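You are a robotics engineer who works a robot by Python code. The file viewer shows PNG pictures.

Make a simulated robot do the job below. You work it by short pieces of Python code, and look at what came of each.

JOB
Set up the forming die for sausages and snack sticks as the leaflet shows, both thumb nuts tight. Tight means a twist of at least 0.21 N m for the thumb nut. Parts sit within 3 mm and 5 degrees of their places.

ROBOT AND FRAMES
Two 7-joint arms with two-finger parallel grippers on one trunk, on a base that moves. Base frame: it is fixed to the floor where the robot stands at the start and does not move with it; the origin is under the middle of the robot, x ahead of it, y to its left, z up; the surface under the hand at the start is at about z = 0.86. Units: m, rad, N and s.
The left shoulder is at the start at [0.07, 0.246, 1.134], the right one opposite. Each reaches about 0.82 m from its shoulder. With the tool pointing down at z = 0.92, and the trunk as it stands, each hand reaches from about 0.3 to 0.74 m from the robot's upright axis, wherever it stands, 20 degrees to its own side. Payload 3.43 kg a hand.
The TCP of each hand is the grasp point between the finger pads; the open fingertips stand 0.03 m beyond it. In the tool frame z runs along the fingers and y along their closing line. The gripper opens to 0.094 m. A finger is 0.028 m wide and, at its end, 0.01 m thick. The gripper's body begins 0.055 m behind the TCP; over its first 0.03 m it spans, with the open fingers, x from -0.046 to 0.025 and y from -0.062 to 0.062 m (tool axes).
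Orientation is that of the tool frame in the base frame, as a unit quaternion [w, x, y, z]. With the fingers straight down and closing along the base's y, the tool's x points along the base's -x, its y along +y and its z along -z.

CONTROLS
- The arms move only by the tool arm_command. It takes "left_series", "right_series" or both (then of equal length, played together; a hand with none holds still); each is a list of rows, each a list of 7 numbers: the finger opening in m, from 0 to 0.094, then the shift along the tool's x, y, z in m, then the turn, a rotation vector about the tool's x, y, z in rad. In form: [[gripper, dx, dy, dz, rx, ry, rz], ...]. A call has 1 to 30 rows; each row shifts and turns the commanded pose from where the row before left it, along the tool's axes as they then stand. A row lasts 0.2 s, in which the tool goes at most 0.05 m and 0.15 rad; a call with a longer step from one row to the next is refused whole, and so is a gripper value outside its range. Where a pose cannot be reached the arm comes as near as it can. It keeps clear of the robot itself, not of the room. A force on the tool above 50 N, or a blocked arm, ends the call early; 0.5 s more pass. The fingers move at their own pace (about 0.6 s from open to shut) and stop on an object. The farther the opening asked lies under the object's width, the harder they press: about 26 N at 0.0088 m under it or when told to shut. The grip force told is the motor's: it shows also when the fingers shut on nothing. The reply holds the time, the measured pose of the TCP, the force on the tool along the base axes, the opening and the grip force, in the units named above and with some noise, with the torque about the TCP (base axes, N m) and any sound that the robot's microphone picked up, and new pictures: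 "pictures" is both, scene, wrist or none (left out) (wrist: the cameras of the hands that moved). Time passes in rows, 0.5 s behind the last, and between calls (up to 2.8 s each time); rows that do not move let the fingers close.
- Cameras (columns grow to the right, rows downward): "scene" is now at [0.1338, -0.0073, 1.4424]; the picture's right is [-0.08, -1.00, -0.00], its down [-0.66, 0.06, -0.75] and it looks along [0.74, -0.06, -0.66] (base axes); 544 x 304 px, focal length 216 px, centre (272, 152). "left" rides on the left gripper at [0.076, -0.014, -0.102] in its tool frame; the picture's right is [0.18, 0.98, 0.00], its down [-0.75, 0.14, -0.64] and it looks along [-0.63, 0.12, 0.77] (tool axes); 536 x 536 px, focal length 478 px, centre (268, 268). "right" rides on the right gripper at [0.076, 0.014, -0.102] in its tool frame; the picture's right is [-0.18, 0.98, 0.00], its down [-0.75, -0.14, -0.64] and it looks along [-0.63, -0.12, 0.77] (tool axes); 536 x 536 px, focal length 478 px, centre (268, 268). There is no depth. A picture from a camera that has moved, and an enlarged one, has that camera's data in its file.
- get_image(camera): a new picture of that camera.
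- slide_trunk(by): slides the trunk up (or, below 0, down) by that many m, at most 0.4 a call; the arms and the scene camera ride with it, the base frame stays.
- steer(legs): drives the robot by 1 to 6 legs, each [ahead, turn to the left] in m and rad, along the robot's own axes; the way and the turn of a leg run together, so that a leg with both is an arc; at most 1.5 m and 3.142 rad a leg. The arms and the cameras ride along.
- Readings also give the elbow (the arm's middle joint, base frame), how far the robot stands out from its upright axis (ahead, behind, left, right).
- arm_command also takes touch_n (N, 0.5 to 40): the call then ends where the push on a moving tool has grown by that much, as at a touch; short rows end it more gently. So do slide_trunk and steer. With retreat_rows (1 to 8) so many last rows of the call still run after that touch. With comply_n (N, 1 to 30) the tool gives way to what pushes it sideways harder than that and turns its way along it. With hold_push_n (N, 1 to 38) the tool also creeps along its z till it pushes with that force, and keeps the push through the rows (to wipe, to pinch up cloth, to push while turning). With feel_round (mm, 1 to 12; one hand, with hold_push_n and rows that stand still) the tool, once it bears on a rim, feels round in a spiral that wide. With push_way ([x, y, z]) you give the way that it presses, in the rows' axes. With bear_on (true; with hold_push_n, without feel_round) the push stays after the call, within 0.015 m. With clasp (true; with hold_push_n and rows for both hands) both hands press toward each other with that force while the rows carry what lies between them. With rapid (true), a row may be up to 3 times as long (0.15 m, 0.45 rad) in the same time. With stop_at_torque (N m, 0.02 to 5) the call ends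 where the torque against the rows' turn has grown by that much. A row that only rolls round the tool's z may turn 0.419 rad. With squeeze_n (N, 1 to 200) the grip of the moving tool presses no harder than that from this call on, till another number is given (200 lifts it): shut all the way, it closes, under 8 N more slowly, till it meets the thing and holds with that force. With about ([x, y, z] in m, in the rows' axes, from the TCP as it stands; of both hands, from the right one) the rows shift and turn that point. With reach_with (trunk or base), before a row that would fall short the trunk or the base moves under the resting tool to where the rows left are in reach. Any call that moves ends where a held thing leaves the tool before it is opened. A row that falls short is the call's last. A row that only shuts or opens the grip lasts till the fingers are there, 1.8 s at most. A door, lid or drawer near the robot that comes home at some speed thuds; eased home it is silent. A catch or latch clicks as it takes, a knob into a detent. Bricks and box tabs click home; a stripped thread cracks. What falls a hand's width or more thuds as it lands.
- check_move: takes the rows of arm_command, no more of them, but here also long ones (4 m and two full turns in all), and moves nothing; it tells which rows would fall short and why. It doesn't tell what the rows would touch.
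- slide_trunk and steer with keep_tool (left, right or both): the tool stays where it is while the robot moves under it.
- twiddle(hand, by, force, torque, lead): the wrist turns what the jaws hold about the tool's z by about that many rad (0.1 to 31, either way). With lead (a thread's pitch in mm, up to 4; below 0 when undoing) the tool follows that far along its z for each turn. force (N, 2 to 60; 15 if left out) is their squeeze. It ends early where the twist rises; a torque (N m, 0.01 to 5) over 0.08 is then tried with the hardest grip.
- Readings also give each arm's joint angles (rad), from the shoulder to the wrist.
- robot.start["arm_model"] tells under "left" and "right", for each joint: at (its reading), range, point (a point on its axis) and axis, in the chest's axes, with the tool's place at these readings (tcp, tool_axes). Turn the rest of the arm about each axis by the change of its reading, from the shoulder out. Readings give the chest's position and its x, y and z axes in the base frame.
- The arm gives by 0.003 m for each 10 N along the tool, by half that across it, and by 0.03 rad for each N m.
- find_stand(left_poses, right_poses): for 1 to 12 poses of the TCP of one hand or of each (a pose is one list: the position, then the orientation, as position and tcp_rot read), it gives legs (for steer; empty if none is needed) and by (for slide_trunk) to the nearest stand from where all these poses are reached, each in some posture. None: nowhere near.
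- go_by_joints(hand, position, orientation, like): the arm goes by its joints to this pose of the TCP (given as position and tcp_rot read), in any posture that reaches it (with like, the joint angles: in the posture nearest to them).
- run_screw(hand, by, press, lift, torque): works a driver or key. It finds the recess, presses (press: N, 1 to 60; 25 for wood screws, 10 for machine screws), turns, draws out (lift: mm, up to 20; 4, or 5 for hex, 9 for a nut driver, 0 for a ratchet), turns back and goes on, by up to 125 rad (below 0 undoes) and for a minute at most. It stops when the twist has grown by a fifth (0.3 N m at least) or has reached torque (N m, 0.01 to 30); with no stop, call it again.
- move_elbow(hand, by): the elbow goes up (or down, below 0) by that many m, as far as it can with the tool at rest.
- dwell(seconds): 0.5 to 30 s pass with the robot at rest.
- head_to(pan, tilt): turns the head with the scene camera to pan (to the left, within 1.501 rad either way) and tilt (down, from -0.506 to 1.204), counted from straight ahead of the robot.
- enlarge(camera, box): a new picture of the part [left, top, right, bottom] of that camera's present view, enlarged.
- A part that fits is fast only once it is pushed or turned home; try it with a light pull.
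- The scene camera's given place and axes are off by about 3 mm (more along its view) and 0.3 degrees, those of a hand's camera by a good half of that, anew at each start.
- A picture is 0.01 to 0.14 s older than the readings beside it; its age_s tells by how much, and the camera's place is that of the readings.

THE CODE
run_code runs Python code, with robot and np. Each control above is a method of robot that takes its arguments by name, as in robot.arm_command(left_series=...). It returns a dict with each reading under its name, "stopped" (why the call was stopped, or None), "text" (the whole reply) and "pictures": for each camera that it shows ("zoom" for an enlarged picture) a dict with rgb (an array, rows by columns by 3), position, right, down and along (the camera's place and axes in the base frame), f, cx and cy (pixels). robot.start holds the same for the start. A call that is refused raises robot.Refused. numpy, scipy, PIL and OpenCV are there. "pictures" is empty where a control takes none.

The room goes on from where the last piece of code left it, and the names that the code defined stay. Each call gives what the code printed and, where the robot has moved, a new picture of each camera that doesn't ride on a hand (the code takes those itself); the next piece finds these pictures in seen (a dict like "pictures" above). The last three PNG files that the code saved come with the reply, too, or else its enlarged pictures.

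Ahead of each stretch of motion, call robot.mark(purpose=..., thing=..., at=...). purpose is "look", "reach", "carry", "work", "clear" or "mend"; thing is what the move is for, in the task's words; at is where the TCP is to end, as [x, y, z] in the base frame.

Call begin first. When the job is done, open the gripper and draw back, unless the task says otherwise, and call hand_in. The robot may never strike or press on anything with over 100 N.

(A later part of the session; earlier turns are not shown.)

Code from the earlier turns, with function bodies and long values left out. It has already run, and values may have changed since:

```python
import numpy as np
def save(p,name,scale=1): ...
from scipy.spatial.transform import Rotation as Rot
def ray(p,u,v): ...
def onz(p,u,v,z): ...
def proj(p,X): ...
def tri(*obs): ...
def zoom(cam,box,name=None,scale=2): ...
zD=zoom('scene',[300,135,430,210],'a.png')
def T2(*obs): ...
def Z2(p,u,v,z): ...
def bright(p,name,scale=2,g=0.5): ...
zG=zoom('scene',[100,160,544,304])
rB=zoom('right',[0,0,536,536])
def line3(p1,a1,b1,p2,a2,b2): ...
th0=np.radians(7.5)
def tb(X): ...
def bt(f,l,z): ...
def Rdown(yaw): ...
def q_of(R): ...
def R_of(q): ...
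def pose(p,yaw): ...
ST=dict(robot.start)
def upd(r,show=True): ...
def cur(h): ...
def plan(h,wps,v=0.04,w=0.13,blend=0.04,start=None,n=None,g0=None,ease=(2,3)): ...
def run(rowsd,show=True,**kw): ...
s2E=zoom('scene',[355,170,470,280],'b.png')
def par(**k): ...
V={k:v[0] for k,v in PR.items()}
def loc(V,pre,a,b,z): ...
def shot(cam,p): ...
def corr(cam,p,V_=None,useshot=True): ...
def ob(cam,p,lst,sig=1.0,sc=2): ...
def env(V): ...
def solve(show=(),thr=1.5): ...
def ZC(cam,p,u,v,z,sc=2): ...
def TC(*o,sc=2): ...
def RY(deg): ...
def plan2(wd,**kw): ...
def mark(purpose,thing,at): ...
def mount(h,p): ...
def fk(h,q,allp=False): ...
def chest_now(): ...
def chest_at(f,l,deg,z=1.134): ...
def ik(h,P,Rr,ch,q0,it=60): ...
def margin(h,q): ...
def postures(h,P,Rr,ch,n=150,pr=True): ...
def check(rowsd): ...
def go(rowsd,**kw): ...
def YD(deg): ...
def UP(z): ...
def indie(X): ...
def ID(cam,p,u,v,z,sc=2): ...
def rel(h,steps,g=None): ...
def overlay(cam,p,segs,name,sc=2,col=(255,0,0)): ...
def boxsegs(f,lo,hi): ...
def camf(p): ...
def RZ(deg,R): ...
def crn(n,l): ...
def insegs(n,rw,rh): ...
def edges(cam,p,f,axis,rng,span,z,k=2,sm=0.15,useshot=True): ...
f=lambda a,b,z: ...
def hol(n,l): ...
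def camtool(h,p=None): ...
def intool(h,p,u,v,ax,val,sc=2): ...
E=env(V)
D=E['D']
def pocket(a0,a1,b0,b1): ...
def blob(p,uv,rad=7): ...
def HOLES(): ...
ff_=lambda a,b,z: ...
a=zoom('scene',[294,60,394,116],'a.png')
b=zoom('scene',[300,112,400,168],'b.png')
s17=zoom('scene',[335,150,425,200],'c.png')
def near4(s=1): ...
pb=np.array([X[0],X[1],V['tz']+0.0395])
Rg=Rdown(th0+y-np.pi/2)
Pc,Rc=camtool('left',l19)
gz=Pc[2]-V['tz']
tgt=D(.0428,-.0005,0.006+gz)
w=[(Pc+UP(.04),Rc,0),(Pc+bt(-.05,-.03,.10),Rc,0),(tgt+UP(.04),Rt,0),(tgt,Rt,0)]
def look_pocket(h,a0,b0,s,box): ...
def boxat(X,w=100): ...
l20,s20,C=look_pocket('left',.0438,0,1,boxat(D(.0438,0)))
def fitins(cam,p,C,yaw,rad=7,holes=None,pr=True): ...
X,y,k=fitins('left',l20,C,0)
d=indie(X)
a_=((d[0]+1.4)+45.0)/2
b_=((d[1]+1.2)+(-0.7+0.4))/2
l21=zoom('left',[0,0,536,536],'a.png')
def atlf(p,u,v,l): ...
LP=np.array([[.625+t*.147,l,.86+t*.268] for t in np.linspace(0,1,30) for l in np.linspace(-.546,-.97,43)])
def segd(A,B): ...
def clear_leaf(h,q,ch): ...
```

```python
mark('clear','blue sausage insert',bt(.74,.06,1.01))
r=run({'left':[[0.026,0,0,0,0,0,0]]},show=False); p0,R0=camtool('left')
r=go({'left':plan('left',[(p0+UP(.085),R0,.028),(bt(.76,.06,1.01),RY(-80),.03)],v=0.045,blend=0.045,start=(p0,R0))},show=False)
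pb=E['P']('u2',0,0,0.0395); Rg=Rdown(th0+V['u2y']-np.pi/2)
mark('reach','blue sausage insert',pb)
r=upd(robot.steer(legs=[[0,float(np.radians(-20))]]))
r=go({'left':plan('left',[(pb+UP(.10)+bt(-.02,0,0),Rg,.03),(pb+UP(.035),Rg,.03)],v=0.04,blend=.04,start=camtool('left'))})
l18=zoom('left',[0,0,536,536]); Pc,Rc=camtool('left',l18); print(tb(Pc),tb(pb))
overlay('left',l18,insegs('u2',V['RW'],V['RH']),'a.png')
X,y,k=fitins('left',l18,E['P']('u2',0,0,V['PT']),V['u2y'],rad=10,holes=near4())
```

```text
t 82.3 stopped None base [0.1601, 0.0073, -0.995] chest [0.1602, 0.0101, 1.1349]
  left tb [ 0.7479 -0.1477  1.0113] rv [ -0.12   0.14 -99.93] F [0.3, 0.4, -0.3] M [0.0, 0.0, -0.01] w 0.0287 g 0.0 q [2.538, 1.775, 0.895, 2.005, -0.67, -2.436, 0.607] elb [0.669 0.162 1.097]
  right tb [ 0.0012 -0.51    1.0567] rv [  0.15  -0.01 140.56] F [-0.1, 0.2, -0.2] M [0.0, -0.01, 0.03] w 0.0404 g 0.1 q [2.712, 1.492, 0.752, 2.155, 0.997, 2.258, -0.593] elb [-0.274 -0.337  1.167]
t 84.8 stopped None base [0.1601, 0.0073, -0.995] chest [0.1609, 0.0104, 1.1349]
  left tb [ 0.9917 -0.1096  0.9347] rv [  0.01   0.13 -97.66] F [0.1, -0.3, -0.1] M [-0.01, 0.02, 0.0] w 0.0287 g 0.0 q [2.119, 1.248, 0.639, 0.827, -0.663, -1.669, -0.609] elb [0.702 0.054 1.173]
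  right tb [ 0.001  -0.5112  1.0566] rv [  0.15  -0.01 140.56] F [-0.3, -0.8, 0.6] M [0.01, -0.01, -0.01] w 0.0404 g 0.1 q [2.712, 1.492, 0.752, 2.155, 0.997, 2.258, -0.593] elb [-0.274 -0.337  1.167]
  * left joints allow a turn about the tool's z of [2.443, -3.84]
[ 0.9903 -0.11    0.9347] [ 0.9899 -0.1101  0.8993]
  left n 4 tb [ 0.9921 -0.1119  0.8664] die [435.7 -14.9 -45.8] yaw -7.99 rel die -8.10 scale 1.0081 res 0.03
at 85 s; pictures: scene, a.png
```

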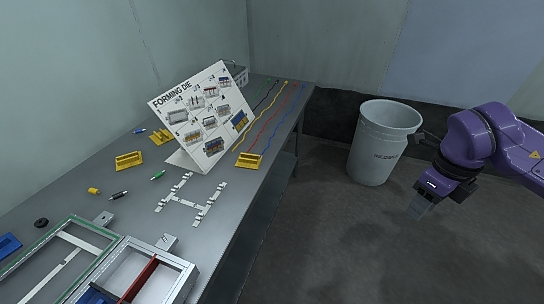

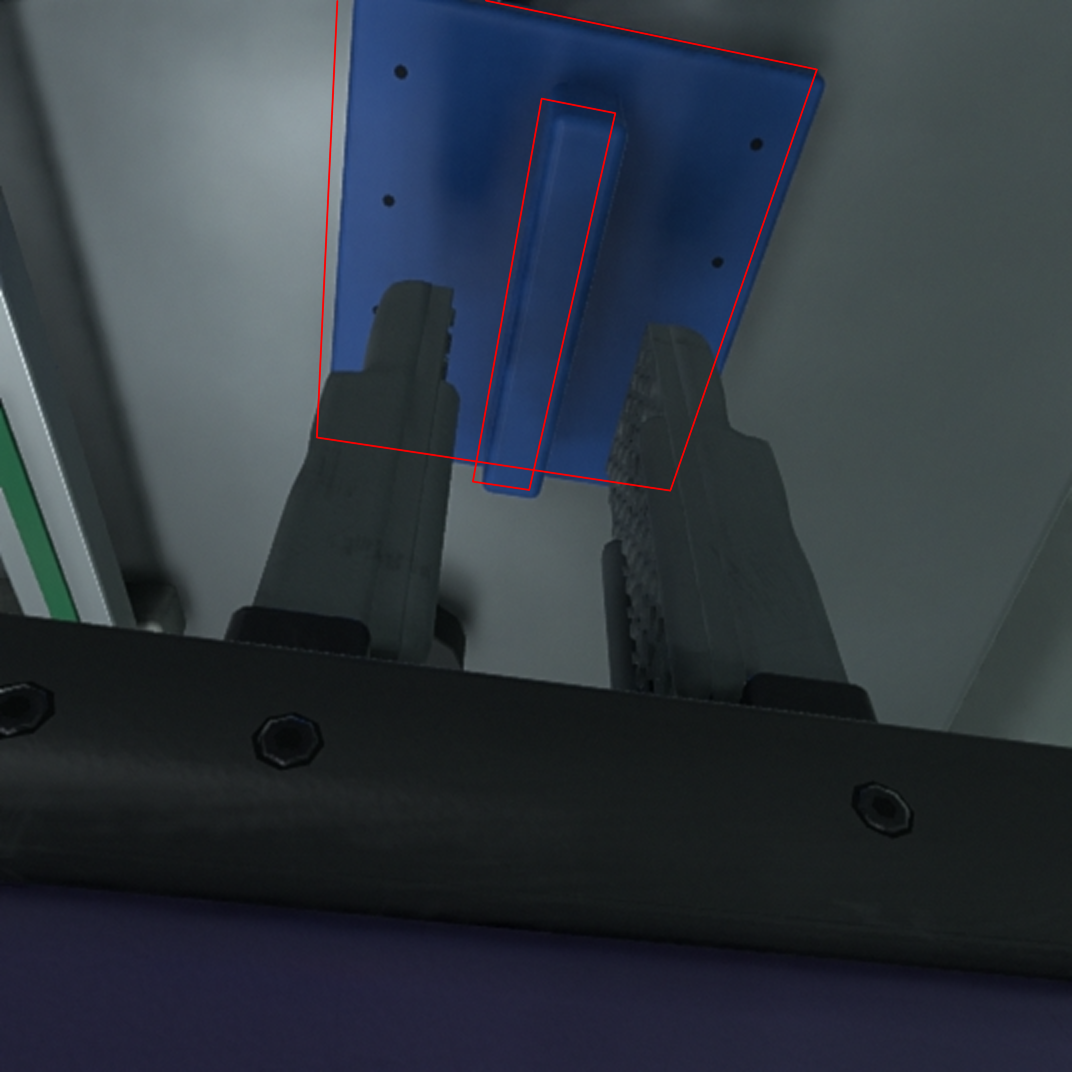

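```python
cp=np.array(corr('left',l18)['position']); X2=cp+(X-cp)/((k+0.997)/2/0.997)
pb=np.array([X2[0],X2[1],V['tz']+0.040]); Rg=Rdown(th0+y-np.pi/2)
r=go({'left':plan('left',[(pb,Rg,.024)],v=0.02,start=(Pc,Rc))+[[0,0,0,0,0,0,0]]},squeeze_n=7)
l19=zoom('left',[0,0,536,536],'a.png'); Pc,Rc=camtool('left',l19); print(tb(Pc),tb(pb))
fitins('left',l19,X,y,holes=near4())
gz=Pc[2]-V['tz']; tgt=D(.0428,-.0988,0.006+gz); Rt=YD(-90)
w=[(Pc+UP(.04),Rc,0),(Pc+bt(-.05,-.01,.10),Rc,0),(tgt+UP(.04),Rt,0),(tgt,Rt,0)]
print(check({'left':plan('left',w+[(tgt-UP(.04),Rt,0)],start=(Pc,Rc))}))
s22=zoom('scene',[205,132,295,182],'b.png'); s22b=zoom('scene',[100,120,190,170],'c.png')
```

```text
t 87.1 stopped None base [0.1601, 0.0073, -0.995] chest [0.1609, 0.0106, 1.1348]
  left tb [ 0.9929 -0.1096  0.8997] rv [  0.01   0.13 -98.07] F [0.7, -0.5, 0.0] M [-0.03, -0.04, 0.0] w 0.0116 g 8.1 q [1.99, 1.213, 0.637, 0.778, -0.613, -1.566, -0.693] elb [0.702 0.038 1.166]
  right tb [ 0.001  -0.511   1.0567] rv [  0.15  -0.01 140.56] F [-0.4, 0.7, -0.4] M [-0.03, -0.03, -0.01] w 0.0404 g 0.0 q [2.712, 1.492, 0.752, 2.155, 0.997, 2.258, -0.593] elb [-0.274 -0.337  1.167]
  * left joints allow a turn about the tool's z of [2.269, -4.014]
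[ 0.9926 -0.1111  0.8993] [ 0.992  -0.1114  0.8998]
  left n 4 tb [ 0.9926 -0.1105  0.8664] die [436.2 -13.6 -45.8] yaw -8.15 rel die -8.26 scale 1.0044 res 0.04
every row is in reach
at 87 s; pictures: scene, a.png, b.png, c.png
```

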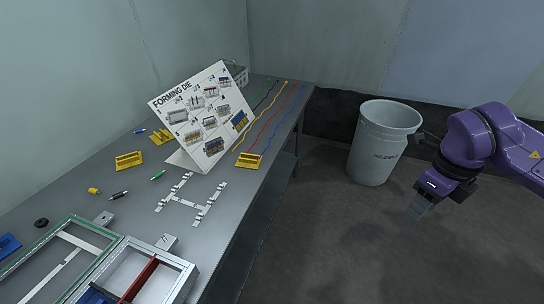

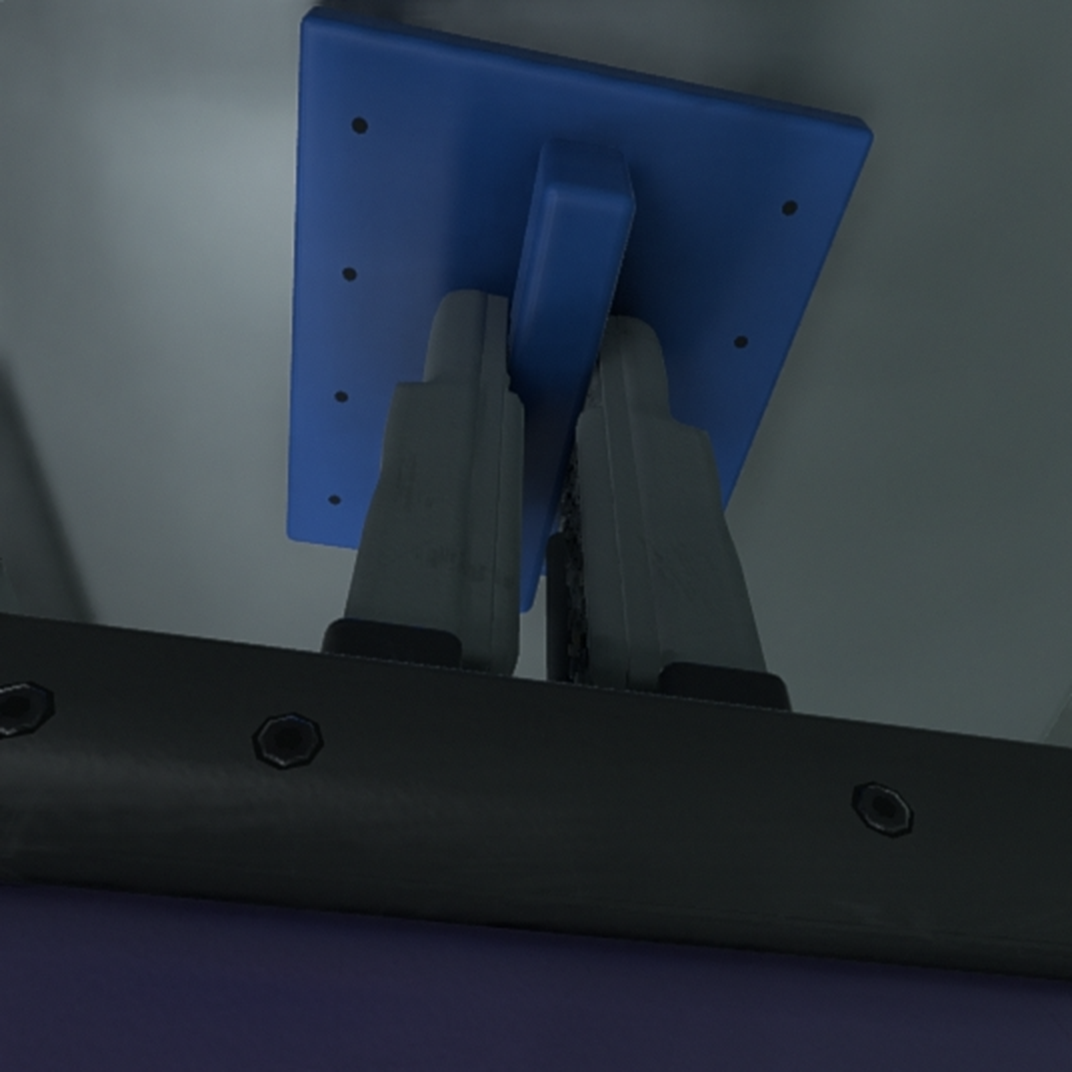

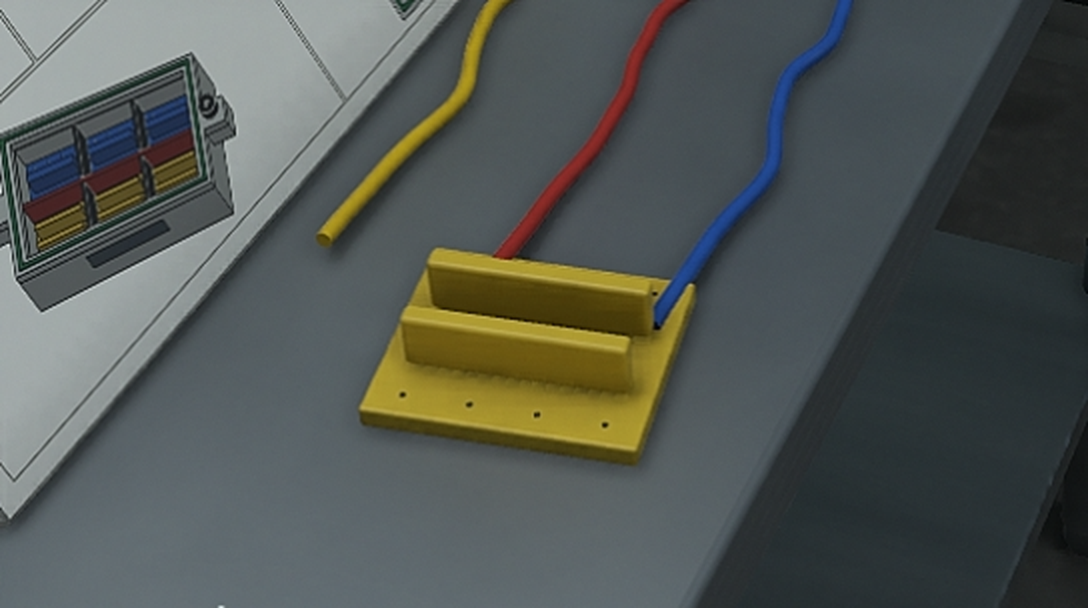

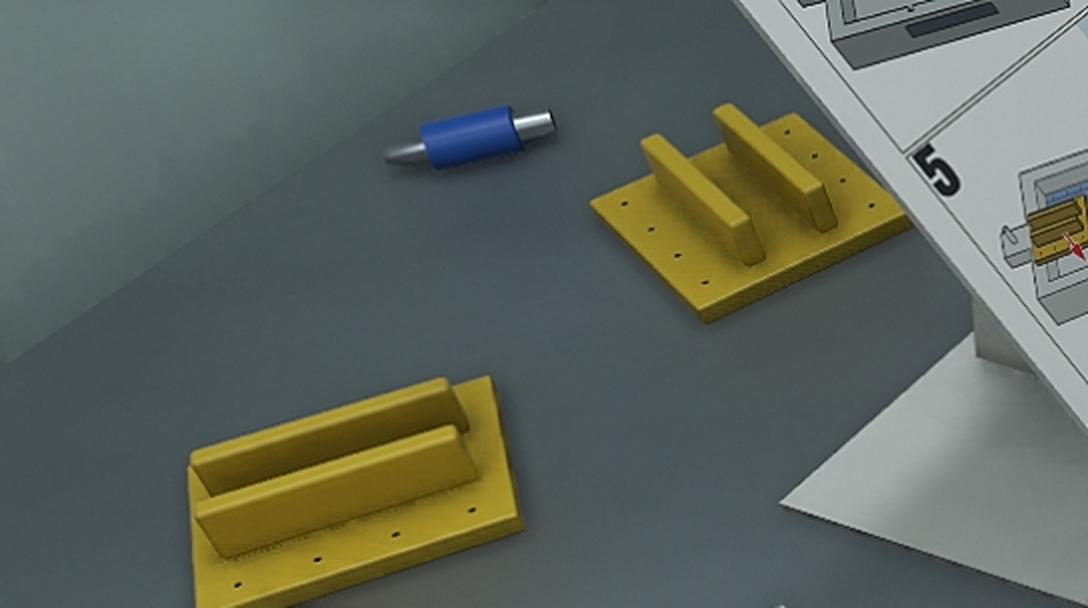

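```python
mark('carry','blue sausage insert',tgt-UP(.04))
r=go({'left':plan('left',w,v=0.04,w=0.13,blend=0.03,start=((Pc+pb)/2,Rg))})
l20,s20,C=look_pocket('left',.0438,0,1,boxat(D(.0438,-.098)))
print('hand: red',edges('left',l20,D,0,(-7,0),(-130,-65),-2,1),'back seam',edges('left',l20,D,0,(87,96),(-130,-70),0),'outer',edges('left',l20,D,0,(100,108),(-85,-60),0,1),edges('left',l20,D,0,(100,108),(-155,-125),0,1),'blackR',edges('left',l20,D,1,(-57,-46),(50,70),-2,2),edges('left',l20,D,1,(-167,-160),(-45,-12),0,1),'wallR',edges('left',l20,D,1,(-155,-140),(-45,-12),0,4))
print('scene: red',edges('scene',s20,D,0,(-5,7),(-130,-70),-2),'outer R',edges('scene',s20,D,1,(-168,-160),(30,90),0,1),'seam R',edges('scene',s20,D,1,(-155,-149),(-60,-20),0,2),'back',edges('scene',s20,D,0,(101,108),(-30,10),0,1),'blackR',edges('scene',s20,D,1,(-55,-43),(15,45),-2,3))
```

```text
t 90.6 stopped None base [0.1601, 0.0073, -0.995] chest [0.1606, 0.0104, 1.1352]
  left tb [ 0.6013 -0.1945  0.9582] rv [ -0.1    0.39 -89.96] F [0.6, -0.1, -1.5] M [-0.03, 0.0, 0.0] w 0.0116 g 8.1 q [2.484, 1.564, 0.7, 2.356, -0.897, -1.951, 0.981] elb [0.685 0.13  1.139]
  right tb [ 0.0008 -0.5112  1.0566] rv [  0.15  -0.01 140.56] F [0.5, -0.4, -0.1] M [0.0, 0.0, 0.02] w 0.0404 g 0.1 q [2.71, 1.492, 0.752, 2.155, 0.997, 2.258, -0.593] elb [-0.274 -0.337  1.167]
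  * left joints allow a turn about the tool's z of [3.84, -1.92]
tcp [ 43.094  -98.4552  45.4735] tilt [-0.1561  0.209 ]
  left n 6 tb [ 0.5995 -0.1958  0.9248] die [ 42.9 -98.   12.6] yaw -0.28 rel die -0.39 scale 1.0028 res 0.11
  scene n 5 tb [ 0.6021 -0.1953  0.9248] die [ 45.5 -97.5  12.6] yaw -0.22 rel die -0.33 scale 1.0025 res 0.09
hand: red [(-3.6, 225)] back seam [(90.4, 274), (91.4, 241)] outer [(103.4, 247)] [(103.1, 118)] blackR [(-54.6, 51), (-53.9, 52)] [(-165.0, 37)] wallR [(-153.1, 119), (-152.1, 171), (-145.2, 119), (-144.2, 159)]
scene: red [(-1.2, 95), (-0.4, 55)] outer R [(-165.0, 191)] seam R [(-153.4, 335), (-152.1, 314)] back [(105.8, 250)] blackR [(-52.4, 242), (-47.3, 49), (-46.6, 94)]
at 91 s; pictures: scene, b.png, a.png
```

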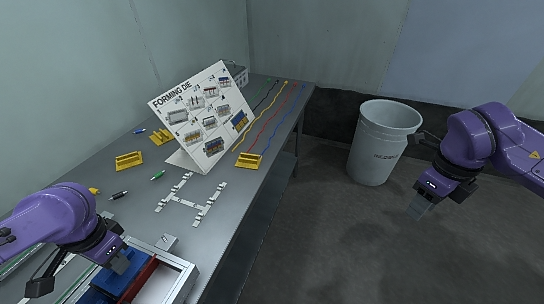

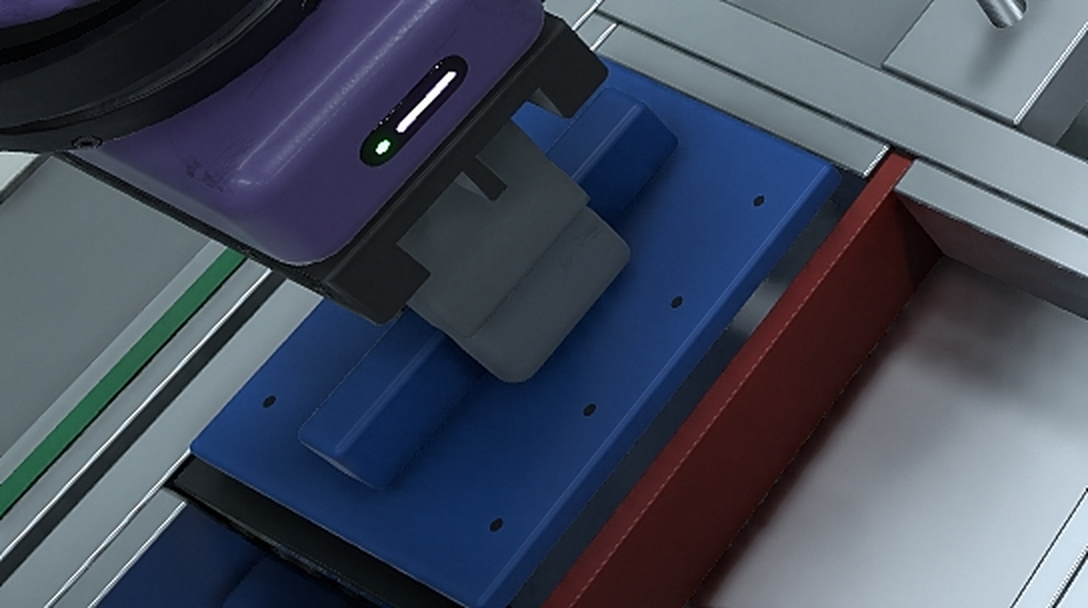

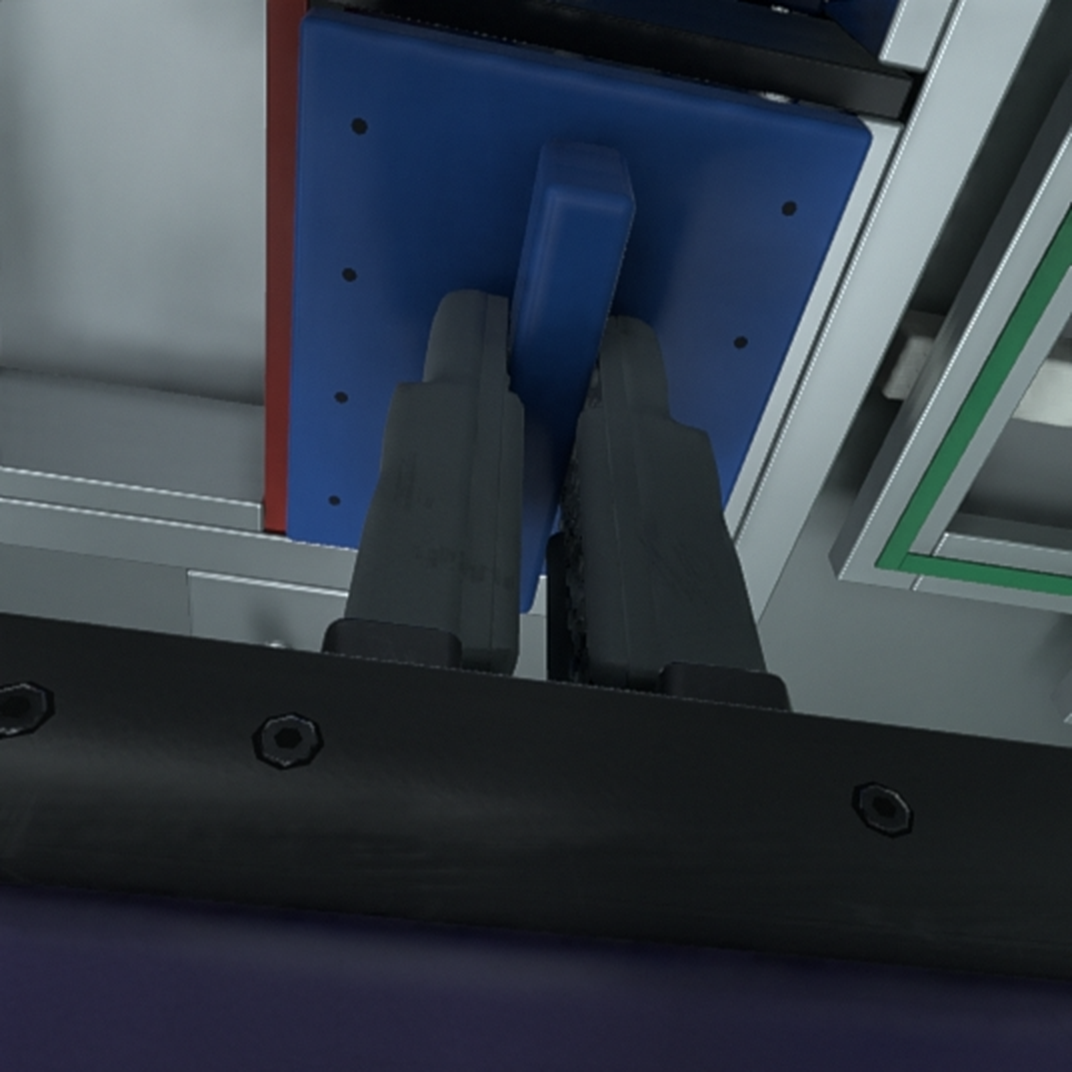

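```python
r=run({'left':rel('left',[(-0.5,-1.2,-2,0.004),(0,0,-3),(0,0,-3)]+[(0,0,-5)]*6+[(0,0,-2.5),(0,0,-1.5),(0,0,-1)])},touch_n=4)
l21=zoom('left',[0,0,536,536],'a.png'); print(indie(camtool('left',l21)[0]),(gz-V['FD'])*1000)
ob('scene',s22,hol('y3',[(-1,2,402.5,394.5),(-1,1,469,404.5),(-1,-1,537,414.5),(-1,-2,605,425),(1,-2,655,294)])+[('@hoseB:.87',659,324),('@hoseY:.87',324,239)])
ob('scene',s17,hol('y3',[(-1,2,224,291.5),(-1,1,291,330),(-1,-1,360,370.5),(-1,-2,431,412)])+[('@hoseB:.87',524,332),('@hoseY:.87',191,107)])
ob('scene',s2E,hol('y3',[(-1,2,947,372),(-1,1,990,413),(-1,-1,1035,457),(-1,-2,1083,503)])+[('@hoseY:.87',956,261)])
ob('scene',zD,hol('y3',[(-1,2,944,331),(-1,1,986,366),(-1,-1,1029,402),(-1,-2,1074,440)])+[('@hoseY:.87',962,221)])
ob('scene',s22b,hol('y1',[(-1,2,238,585),(-1,1,318,560),(-1,-1,396,535),(-1,-2,472,510)])+hol('y2',[(1,-2,625,204),(1,-1,651,229.5),(1,1,678,256),(1,2,705,282.5),(-1,-2,787,132),(-1,-1,815,156),(-1,1,843,180.5),(-1,2,871,205.5)]))
sd=solve(show='y1f y1l y1y y2f y2l y2y y3f y3l y3y YW YH tz dz df dl'.split(),thr=3); E=env(V); D=E['D']
for n in ('hoseB','hoseY'): print(n,tb(np.array([V[n+'_'+a] for a in 'xyz'])),sd[n+'_z'])
S4=robot.get_image(camera='scene')['pictures']['scene']
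sh=zoom('scene',[170,140,460,304]); bright(sh,'b.png')
```

```text
t 93.2 stopped None base [0.1601, 0.0073, -0.995] chest [0.159, 0.0102, 1.1358]
  left tb [ 0.6006 -0.1965  0.9174] rv [  0.01   0.13 -89.55] F [0.1, 0.4, 3.2] M [-0.07, -0.05, -0.03] w 0.0116 g 8.8 q [2.409, 1.546, 0.63, 2.351, -1.068, -1.792, 0.918] elb [0.688 0.125 1.139]
  right tb [ 0.0006 -0.5093  1.0569] rv [  0.15  -0.01 140.56] F [-1.2, 0.3, -0.4] M [-0.02, 0.04, 0.02] w 0.0404 g 0.2 q [2.71, 1.492, 0.752, 2.157, 0.997, 2.257, -0.593] elb [-0.275 -0.337  1.166]
  * left joints allow a turn about the tool's z of [3.84, -2.094]
[ 42.3498 -98.8829   4.9674] 5.1553779497734915
rms 0.5764312660844036
df=556.3±0.3, dl=-98.0±0.3, dz=912.4±1.5, tz=860.0±1.5, YW=16.6±0.4, YH=26.0±0.6, y1f=947.1±0.8, y1l=-505.2±0.6, y1y=-676.2±3.8, y2f=934.7±0.9, y2l=-670.6±0.8, y2y=1170.3±4.8, y3f=512.4±0.6, y3l=-672.3±0.7, y3y=-1411.7±5.3
hoseB [ 0.478  -0.6958  0.8663] 0.005042909656161681
hoseY [ 0.5975 -0.6905  0.8692] 0.0028599793336667946
at 93 s; pictures: scene, a.png, b.png
```

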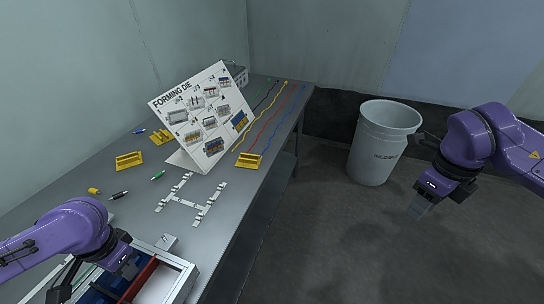

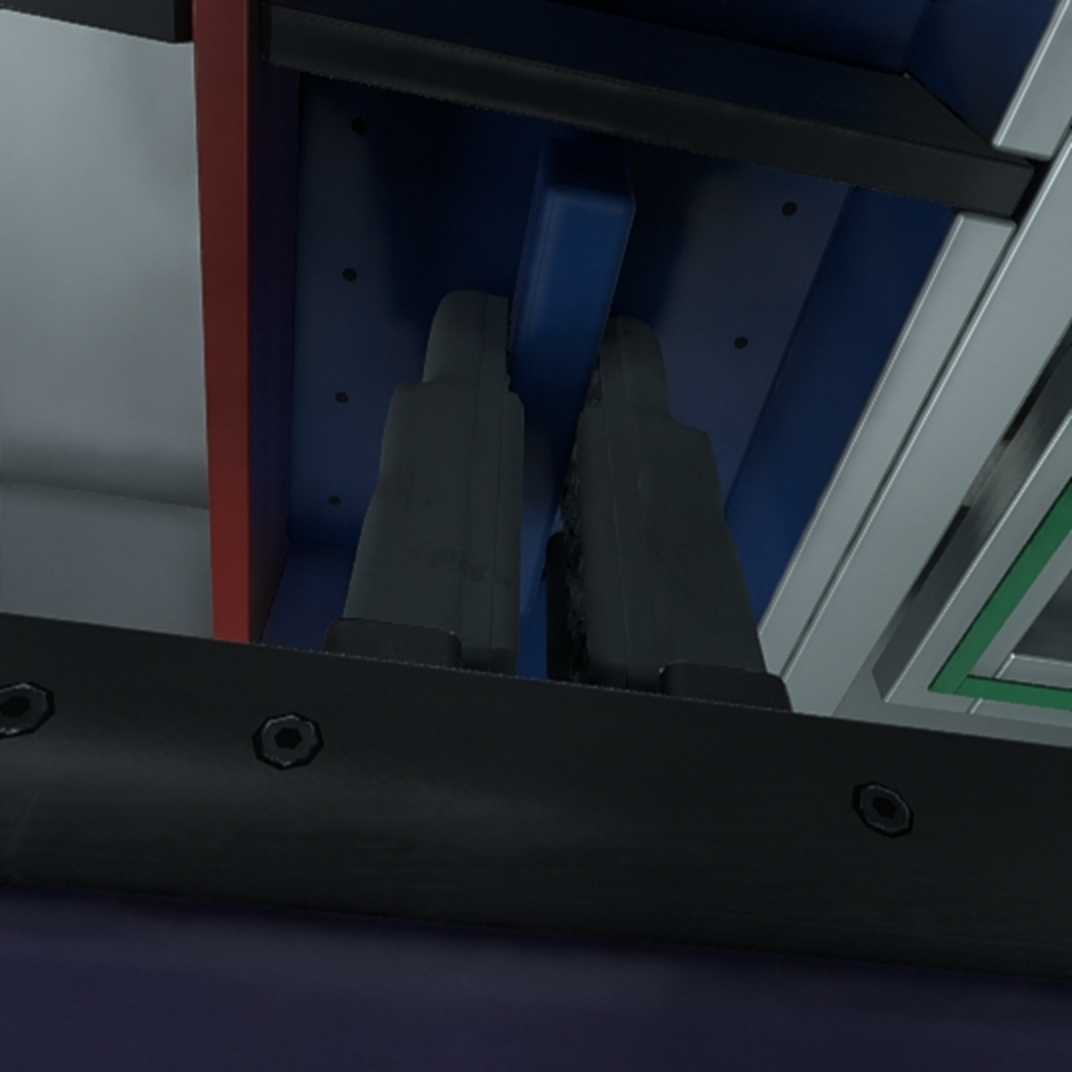

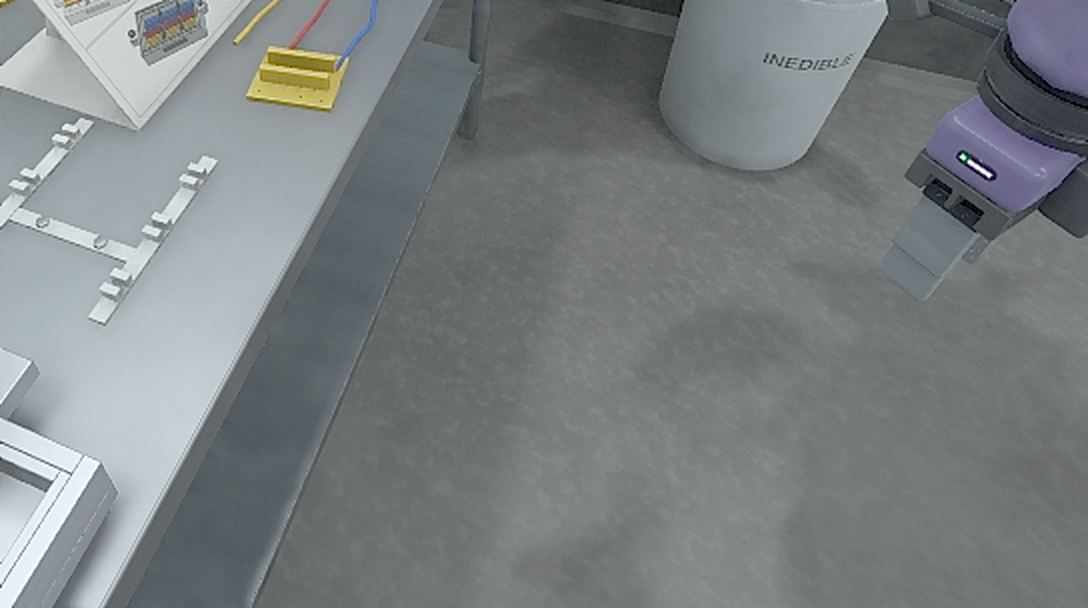

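```python
for z in (0.13,0.17,0.2): print(z,[ZC('scene',sh,u,v,z).round(3) for u,v in [(255,606),(360,358),(474,80)]],[ZC('scene',zG,u,v,z).round(3) for u,v in [(330,598),(900,457)]],[ZC('right',rB,u,v,z).round(3) for u,v in [(0,177),(480,0)]])
print('table edge',[ZC('scene',sh,u,v,.86).round(3) for u,v in [(108,606),(300,255)]])
for (h,f_,l_,hd,z_,yw) in [('right',.185,-.5,58,1.255,90),('right',.185,-.56,58,1.255,90),('left',.185,-.62,-58,1.255,-90)]:
    ch=chest_at(f_,l_,hd,z_); print(h,f_,l_,hd)
    for q in postures(h,E['P']('y2',0,0,.0395),RY(np.degrees(V['y2y'])+yw),ch,200,pr=False):
        c=clear_leaf(h,q,ch)
        if (q[5]>0)==(h=='right') and c[0]>.04: print('   ',q.round(2),'elb',tb(ch[0]+ch[1]@fk(h,q,True)[2][3]).round(2),c)
```

```text
0.13 [array([ 0.492, -0.37 ,  0.13 ]), array([ 0.492, -0.755,  0.13 ]), array([ 0.501, -1.491,  0.13 ])] [array([0.501, 0.093, 0.13 ]), array([ 0.502, -1.353,  0.13 ])] [array([ 0.489, -1.072,  0.13 ]), array([ 0.49 , -0.491,  0.13 ])]
0.17 [array([ 0.484, -0.363,  0.17 ]), array([ 0.484, -0.736,  0.17 ]), array([ 0.492, -1.45 ,  0.17 ])] [array([0.49, 0.09, 0.17]), array([ 0.491, -1.312,  0.17 ])] [array([ 0.483, -1.047,  0.17 ]), array([ 0.484, -0.487,  0.17 ])]
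0.2 [array([ 0.477, -0.357,  0.2  ]), array([ 0.477, -0.722,  0.2  ]), array([ 0.485, -1.419,  0.2  ])] [array([0.481, 0.087, 0.2  ]), array([ 0.483, -1.282,  0.2  ])] [array([ 0.478, -1.028,  0.2  ]), array([ 0.479, -0.484,  0.2  ])]
table edge [array([ 0.421, -0.206,  0.86 ]), array([ 0.419, -0.477,  0.86 ])]
right 0.185 -0.5 58
    [ 1.44  0.54 -1.14  1.26 -1.98  1.41 -0.81] elb [ 0.7  -0.47  1.21] [0.041 0.167 0.188]
    [ 2.97  1.27 -0.91  1.26  2.22  0.89  0.35] elb [ 0.69 -0.7   1.31] [0.081 0.167 0.188]
    [ 1.96  0.81 -0.85  1.26 -2.59  0.93 -0.47] elb [ 0.72 -0.54  1.31] [0.087 0.167 0.188]
    [ 2.51  1.12 -0.76  1.26  2.75  0.79  0.11] elb [ 0.7  -0.64  1.33] [0.09  0.167 0.188]
    [1.23 1.79 1.29 1.26 1.54 1.19 0.46] elb [ 0.66 -0.75  1.26] [0.052 0.167 0.188]
    [0.9  1.78 1.52 1.26 1.66 1.12 0.46] elb [ 0.66 -0.75  1.27] [0.059 0.167 0.188]
    [0.45 1.79 1.84 1.26 1.84 1.03 0.44] elb [ 0.67 -0.73  1.29] [0.068 0.167 0.188]
    [0.1  1.82 2.08 1.26 2.03 0.96 0.4 ] elb [ 0.68 -0.71  1.3 ] [0.075 0.167 0.188]
    [-1.15  2.32  2.3   1.26 -2.63  0.92 -0.44] elb [ 0.72 -0.54  1.31] [0.088 0.167 0.188]
    [-0.35  1.92  2.31  1.26  2.38  0.85  0.28] elb [ 0.69 -0.68  1.32] [0.085 0.167 0.188]
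    [-0.62  2.02  2.38  1.26  2.73  0.8   0.11] elb [ 0.7  -0.65  1.33] [0.09  0.167 0.188]
right 0.185 -0.56 58
    [ 1.84  0.61 -0.88  1.31 -2.39  1.01 -0.48] elb [ 0.7  -0.54  1.3 ] [0.08  0.167 0.188]
    [ 2.97  1.32 -0.72  1.31  1.93  0.97  0.57] elb [ 0.69 -0.76  1.3 ] [0.077 0.167 0.188]
    [ 2.09  0.8  -0.72  1.31 -2.86  0.81 -0.17] elb [ 0.71 -0.6   1.33] [0.093 0.167 0.188]
    [ 2.36  1.01 -0.61  1.31  2.8   0.76  0.21] elb [ 0.71 -0.67  1.34] [0.094 0.167 0.188]
    [ 2.66  1.21 -0.61  1.31  2.24  0.86  0.48] elb [ 0.7  -0.73  1.32] [0.086 0.167 0.188]
    [1.5  1.73 1.13 1.31 1.38 1.27 0.6 ] elb [ 0.67 -0.8   1.24] [0.048 0.167 0.188]
    [0.97 1.71 1.56 1.31 1.51 1.19 0.61] elb [ 0.67 -0.79  1.26] [0.057 0.167 0.187]
    [0.53 1.72 1.92 1.31 1.62 1.12 0.61] elb [ 0.68 -0.78  1.27] [0.063 0.167 0.188]
    [0.12 1.76 2.23 1.31 1.77 1.05 0.6 ] elb [ 0.68 -0.77  1.29] [0.071 0.167 0.188]
    [-1.05  2.35  2.42  1.31 -2.86  0.81 -0.18] elb [ 0.71 -0.6   1.33] [0.093 0.167 0.188]
    [-0.23  1.83  2.44  1.31  1.97  0.95  0.56] elb [ 0.69 -0.75  1.31] [0.079 0.167 0.188]
    [-0.78  2.13  2.53  1.31  2.79  0.76  0.22] elb [ 0.71 -0.67  1.34] [0.094 0.167 0.188]
    [-0.57  1.99  2.55  1.31  2.38  0.82  0.42] elb [ 0.7  -0.71  1.33] [0.089 0.167 0.188]
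left 0.185 -0.62 -58
    [ 1.58  0.18 -1.04  1.23  1.72 -1.27 -0.4 ] elb [ 0.65 -0.75  1.24] [0.042 0.167 0.122]
    [ 1.83  0.38 -0.71  1.23  1.12 -0.97 -0.35] elb [ 0.67 -0.7   1.3 ] [0.072 0.167 0.122]
    [ 1.92  0.5  -0.57  1.23  0.79 -0.88 -0.24] elb [ 0.69 -0.67  1.32] [0.082 0.167 0.122]
    [ 2.01  0.63 -0.42  1.23  0.43 -0.82 -0.07] elb [ 0.7  -0.64  1.33] [0.088 0.167 0.122]
    [ 2.07  0.77 -0.27  1.23  0.07 -0.81  0.13] elb [ 0.71 -0.6   1.33] [0.091 0.167 0.122]
    [ 2.06  1.2   0.31  1.23 -0.76 -1.06  0.64] elb [ 0.72 -0.5   1.28] [0.079 0.167 0.122]
    [ 1.69  1.36  0.9   1.23 -1.   -1.25  0.77] elb [ 0.71 -0.47  1.25] [0.062 0.167 0.122]
    [ 1.27  1.39  1.43  1.23 -1.09 -1.34  0.81] elb [ 0.71 -0.46  1.23] [0.051 0.167 0.122]
at 93 s; pictures: none, as the robot has not moved
```

```python
mark('clear','blue sausage insert',bt(.60,-.2,1.13))
r=run({'left':[[0.026,0,0,0,0,0,0]]},show=False); p0,R0=camtool('left')
r=go({'left':plan('left',[(p0+UP(.05),R0,.028),(p0+UP(.10),RZ(8,R0),.055)],v=0.045,start=(p0,R0))},show=False)
pb=E['P']('y2',0,0,0.0395); Rg=Rdown(th0+V['y2y']-np.pi/2)
mark('reach','yellow snack stick insert',pb)
r=upd(robot.slide_trunk(by=0.12))
def base_tb():
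    c,Rc=chest_now(); return tb(c),np.degrees(np.arctan2(Rc[1,0],Rc[0,0])-th0)
print(base_tb()); hd=base_tb()[1]
r=upd(robot.steer(legs=[[0.06,float(np.radians(-89.7-hd))],[0.555,0],[0.01,float(np.radians(36))]]))
print(base_tb(),r['stands out'])
```

```text
t 97.3 stopped None base [0.1601, 0.0073, -0.995] chest [0.1606, 0.01, 1.2542]
  left tb [ 0.5987 -0.1964  1.1352] rv [ -0.12   0.13 -81.81] F [-0.4, -0.3, -0.3] M [-0.02, 0.01, -0.05] w 0.055 g 0.1 q [2.59, 1.517, 0.78, 2.325, -0.658, -2.105, 1.218] elb [0.689 0.121 1.275]
  right tb [ 0.0006 -0.5097  1.1759] rv [  0.15  -0.01 140.56] F [-0.2, -0.5, -0.4] M [0.0, 0.0, 0.0] w 0.0404 g 0.0 q [2.697, 1.496, 0.768, 2.157, 0.995, 2.26, -0.593] elb [-0.275 -0.338  1.284]
(array([ 0.1605, -0.011 ,  1.2542]), np.float64(-64.46940710823039))
t 104.0 stopped None base [0.2639, -0.6042, -0.805] chest [0.2624, -0.6083, 1.2562]
  left tb [ 0.6491 -0.7337  1.1349] rv [ -0.12   0.01 -70.68] F [-0.1, -0.4, 1.5] M [-0.04, -0.01, 0.01] w 0.055 g 0.1 q [2.592, 1.522, 0.778, 2.327, -0.656, -2.11, 1.22] elb [ 0.674 -0.403  1.272]
  right tb [ 0.1204 -1.1561  1.1765] rv [  0.16  -0.01 151.77] F [-0.2, 0.6, 1.0] M [0.0, 0.0, -0.01] w 0.0404 g 0.0 q [2.698, 1.494, 0.768, 2.155, 0.995, 2.262, -0.595] elb [-0.18  -1.043  1.285]
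(array([ 0.1808, -0.6373,  1.2562]), np.float64(-53.318455461688615)) [0.483, 0.272, 0.604, 0.602]
at 104 s; pictures: scene
```

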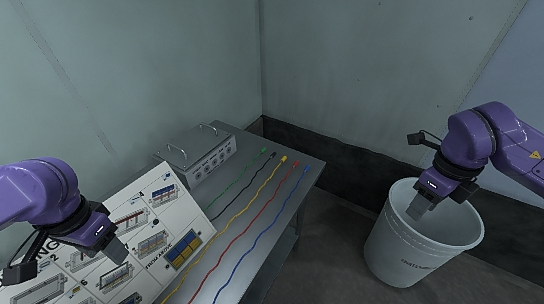

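```python
rows=plan('left',[(bt(.70,-.715,1.195),RY(-60),.055),(bt(.915,-.675,1.195),RZ(-5,Rg),.055),(pb+UP(.16),Rg,.055)],v=0.04,blend=.05,start=camtool('left'))
r=go({'left':rows})
print(clear_leaf('left',ST['left_joint angles'],chest_now()))
l23=zoom('left',[0,0,536,536]); Pc,Rc=camtool('left',l23); print(tb(Pc),tb(pb))
overlay('left',l23,insegs('y2',V['YW'],V['YH']),'a.png')
def simpath(h,pts,Rr,q=None):
    q=np.array(ST[h+'_joint angles'] if q is None else q); ch=chest_now()
    for P in pts:
        q,ok=ik(h,P,Rr,ch,q); print('  ',tb(P).round(3),ok,q.round(2),tb(ch[0]+ch[1]@fk(h,q,True)[2][3]).round(3),clear_leaf(h,q,ch))
simpath('left',[pb+UP(z) for z in np.linspace(.16,0,5)],Rg)
```

```text
t 106.9 stopped None base [0.2639, -0.6042, -0.805] chest [0.2623, -0.6085, 1.2561]
  left tb [ 0.9364 -0.6691  1.0609] rv [ -0.12   0.01 -23.01] F [-0.2, 0.2, 1.0] M [0.03, 0.02, 0.0] w 0.055 g 0.2 q [2.227, 1.347, 0.756, 1.314, -0.86, -1.733, 0.96] elb [ 0.689 -0.443  1.29 ]
  right tb [ 0.1202 -1.1564  1.1764] rv [  0.16  -0.01 151.77] F [0.0, 0.1, 1.0] M [0.0, 0.01, 0.02] w 0.0404 g 0.2 q [2.698, 1.494, 0.768, 2.155, 0.993, 2.264, -0.595] elb [-0.18  -1.043  1.285]
  * left joints allow a turn about the tool's z of [4.014, -2.094]
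[0.148 0.164 0.09 ]
[ 0.9357 -0.6704  1.0614] [ 0.9347 -0.6706  0.8995]
   [ 0.935 -0.671  1.06 ] True [ 2.22  1.35  0.75  1.32 -0.87 -1.73  0.96] [ 0.69  -0.444  1.289] [0.146 0.163 0.088]
   [ 0.935 -0.671  1.02 ] True [ 2.13  1.33  0.73  1.31 -0.9  -1.58  0.9 ] [ 0.693 -0.45   1.284] [0.126 0.163 0.076]
   [ 0.935 -0.671  0.98 ] True [ 2.03  1.3   0.71  1.28 -0.91 -1.44  0.83] [ 0.697 -0.46   1.279] [0.106 0.163 0.083]
   [ 0.935 -0.671  0.94 ] True [ 1.91  1.25  0.7   1.23 -0.9  -1.3   0.76] [ 0.702 -0.475  1.271] [0.086 0.163 0.102]
   [ 0.935 -0.671  0.9  ] True [ 1.78  1.19  0.71  1.16 -0.86 -1.18  0.68] [ 0.706 -0.493  1.26 ] [0.066 0.167 0.122]
at 107 s; pictures: scene, a.png
```

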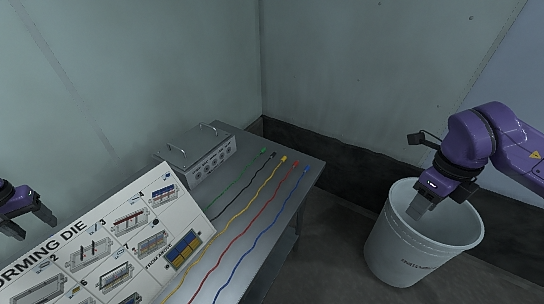

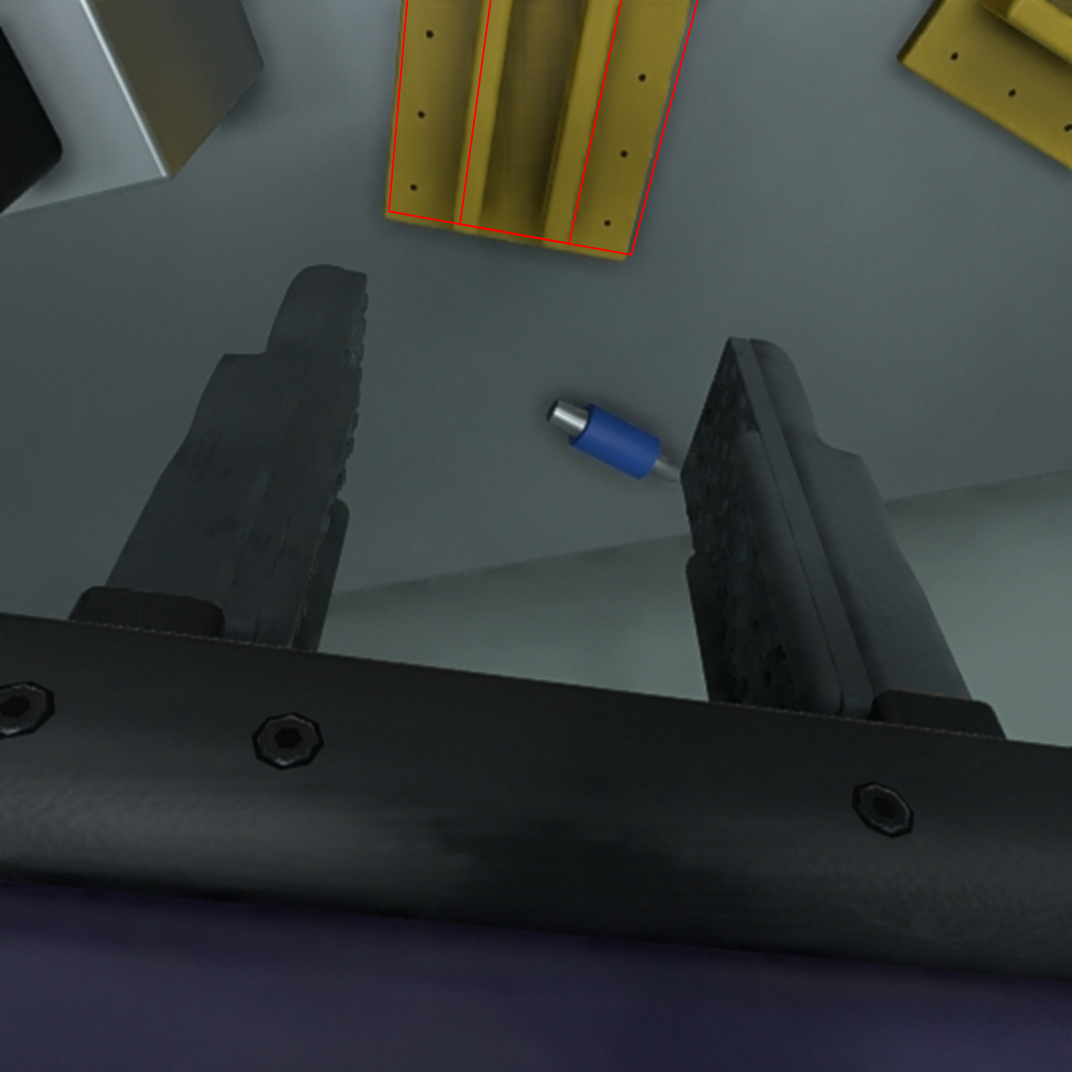

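```python
B0=ZC('left',l23,262,70,.86); B1_=ZC('left',l23,240,0,.86); print('box corner',B0,B1_,np.linalg.norm(B0[:2]-tb(pb)[:2]))
o,d=ray(corr('left',l23),170/2,178/2); o=tb(o); d=tb(d); t=(B0-o)[:2]@d[:2]/(d[:2]@d[:2]); top=o+t*d; print('top',top,ZC('left',l23,80,0,top[2]))
fitins('left',l23,E['P']('y2',0,0,V['PT']),V['y2y'],rad=6)
r=upd(robot.move_elbow(hand='left',by=0.07))
simpath('left',[pb+UP(z) for z in np.linspace(.16,0,5)],Rg)
r=upd(robot.head_to(pan=1.05,tilt=0.7),False)
```

```text
box corner [ 0.9141 -0.7495  0.86  ] [ 0.8955 -0.7483  0.86  ] 0.08153922974617632
top [ 0.9138 -0.7496  0.9509] [ 0.8774 -0.7511  0.9509]
  left n 6 tb [ 0.9367 -0.6731  0.8665] die [ 378.6 -576.2  -45.8] yaw 66.93 rel die 66.76 scale 1.0046 res 0.10
t 108.3 stopped None base [0.2639, -0.6042, -0.805] chest [0.2617, -0.6075, 1.2544]
  left tb [ 0.9349 -0.6691  1.0608] rv [ -0.12  -0.11 -23.01] F [0.5, -0.1, 0.1] M [-0.01, 0.01, 0.0] w 0.055 g 0.0 q [2.576, 1.073, 0.075, 1.319, -0.586, -1.417, 0.737] elb [ 0.681 -0.476  1.356]
  right tb [ 0.1204 -1.1565  1.177 ] rv [  0.16  -0.01 151.77] F [0.2, 0.2, -0.1] M [-0.01, 0.03, 0.03] w 0.0404 g 0.0 q [2.698, 1.494, 0.768, 2.155, 0.995, 2.264, -0.597] elb [-0.182 -1.039  1.287]
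   [ 0.935 -0.671  1.06 ] True [ 2.57  1.07  0.08  1.32 -0.58 -1.41  0.74] [ 0.683 -0.476  1.357] [0.176 0.163 0.088]
   [ 0.935 -0.671  1.02 ] True [ 2.45  1.08  0.12  1.31 -0.62 -1.31  0.7 ] [ 0.69  -0.483  1.343] [0.149 0.163 0.076]
   [ 0.935 -0.671  0.98 ] True [ 2.3   1.08  0.17  1.28 -0.64 -1.21  0.65] [ 0.697 -0.494  1.327] [0.124 0.163 0.083]
   [ 0.935 -0.671  0.94 ] True [ 2.14  1.07  0.23  1.23 -0.63 -1.11  0.6 ] [ 0.703 -0.507  1.309] [0.101 0.163 0.102]
   [ 0.935 -0.671  0.9  ] True [ 1.96  1.04  0.31  1.16 -0.6  -1.03  0.54] [ 0.708 -0.523  1.288] [0.078 0.167 0.122]
at 110 s; pictures: scene
```

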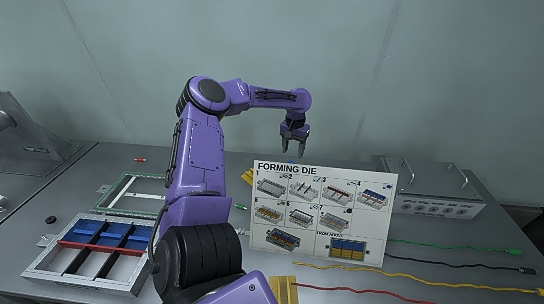

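```python
pb=bt(.9365,-.673,V['tz']+.0398)
r=go({'left':plan('left',[(pb+UP(.04),Rg,.052)],v=0.035,start=camtool('left'))})
print(clear_leaf('left',ST['left_joint angles'],chest_now()))
l18=zoom('left',[0,0,536,536],'a.png'); Pc,Rc=camtool('left',l18); print(tb(Pc),tb(pb))
X,y,k=fitins('left',l18,bt(.9365,-.673,V['tz']+V['PT']),V['y2y'],rad=10,holes=near4())
simpath('left',[pb+UP(z) for z in np.linspace(.04,0,3)],Rg)
s24=zoom('scene',[170,60,400,200],'b.png')
```

```text
t 111.8 stopped None base [0.2639, -0.6042, -0.805] chest [0.262, -0.6071, 1.2543]
  left tb [ 0.9363 -0.6723  0.9379] rv [ -0.11   0.12 -23.01] F [0.3, -0.1, 0.4] M [-0.03, -0.01, -0.02] w 0.052 g 0.0 q [2.131, 1.054, 0.232, 1.215, -0.613, -1.114, 0.586] elb [ 0.703 -0.507  1.309]
  right tb [ 0.1208 -1.1562  1.1774] rv [  0.16  -0.01 151.77] F [0.7, -0.1, 0.1] M [-0.01, -0.01, 0.0] w 0.0404 g 0.0 q [2.698, 1.494, 0.77, 2.155, 0.995, 2.264, -0.597] elb [-0.182 -1.039  1.287]
  * left joints allow a turn about the tool's z of [3.665, -3.142]
[0.102 0.165 0.105]
[ 0.9354 -0.6732  0.9383] [ 0.9365 -0.673   0.8998]
  left n 4 tb [ 0.9355 -0.6732  0.8665] die [ 377.5 -576.3  -45.8] yaw 66.94 rel die 66.77 scale 1.0022 res 0.03
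   [ 0.936 -0.673  0.94 ] True [ 2.13  1.05  0.23  1.22 -0.61 -1.11  0.59] [ 0.704 -0.511  1.309] [0.102 0.165 0.104]
   [ 0.936 -0.673  0.92 ] True [ 2.05  1.04  0.27  1.18 -0.6  -1.07  0.56] [ 0.706 -0.519  1.299] [0.091 0.166 0.114]
   [ 0.936 -0.673  0.9  ] True [ 1.96  1.02  0.3   1.15 -0.58 -1.03  0.53] [ 0.708 -0.527  1.288] [0.079 0.169 0.123]
at 112 s; pictures: scene, a.png, b.png
```

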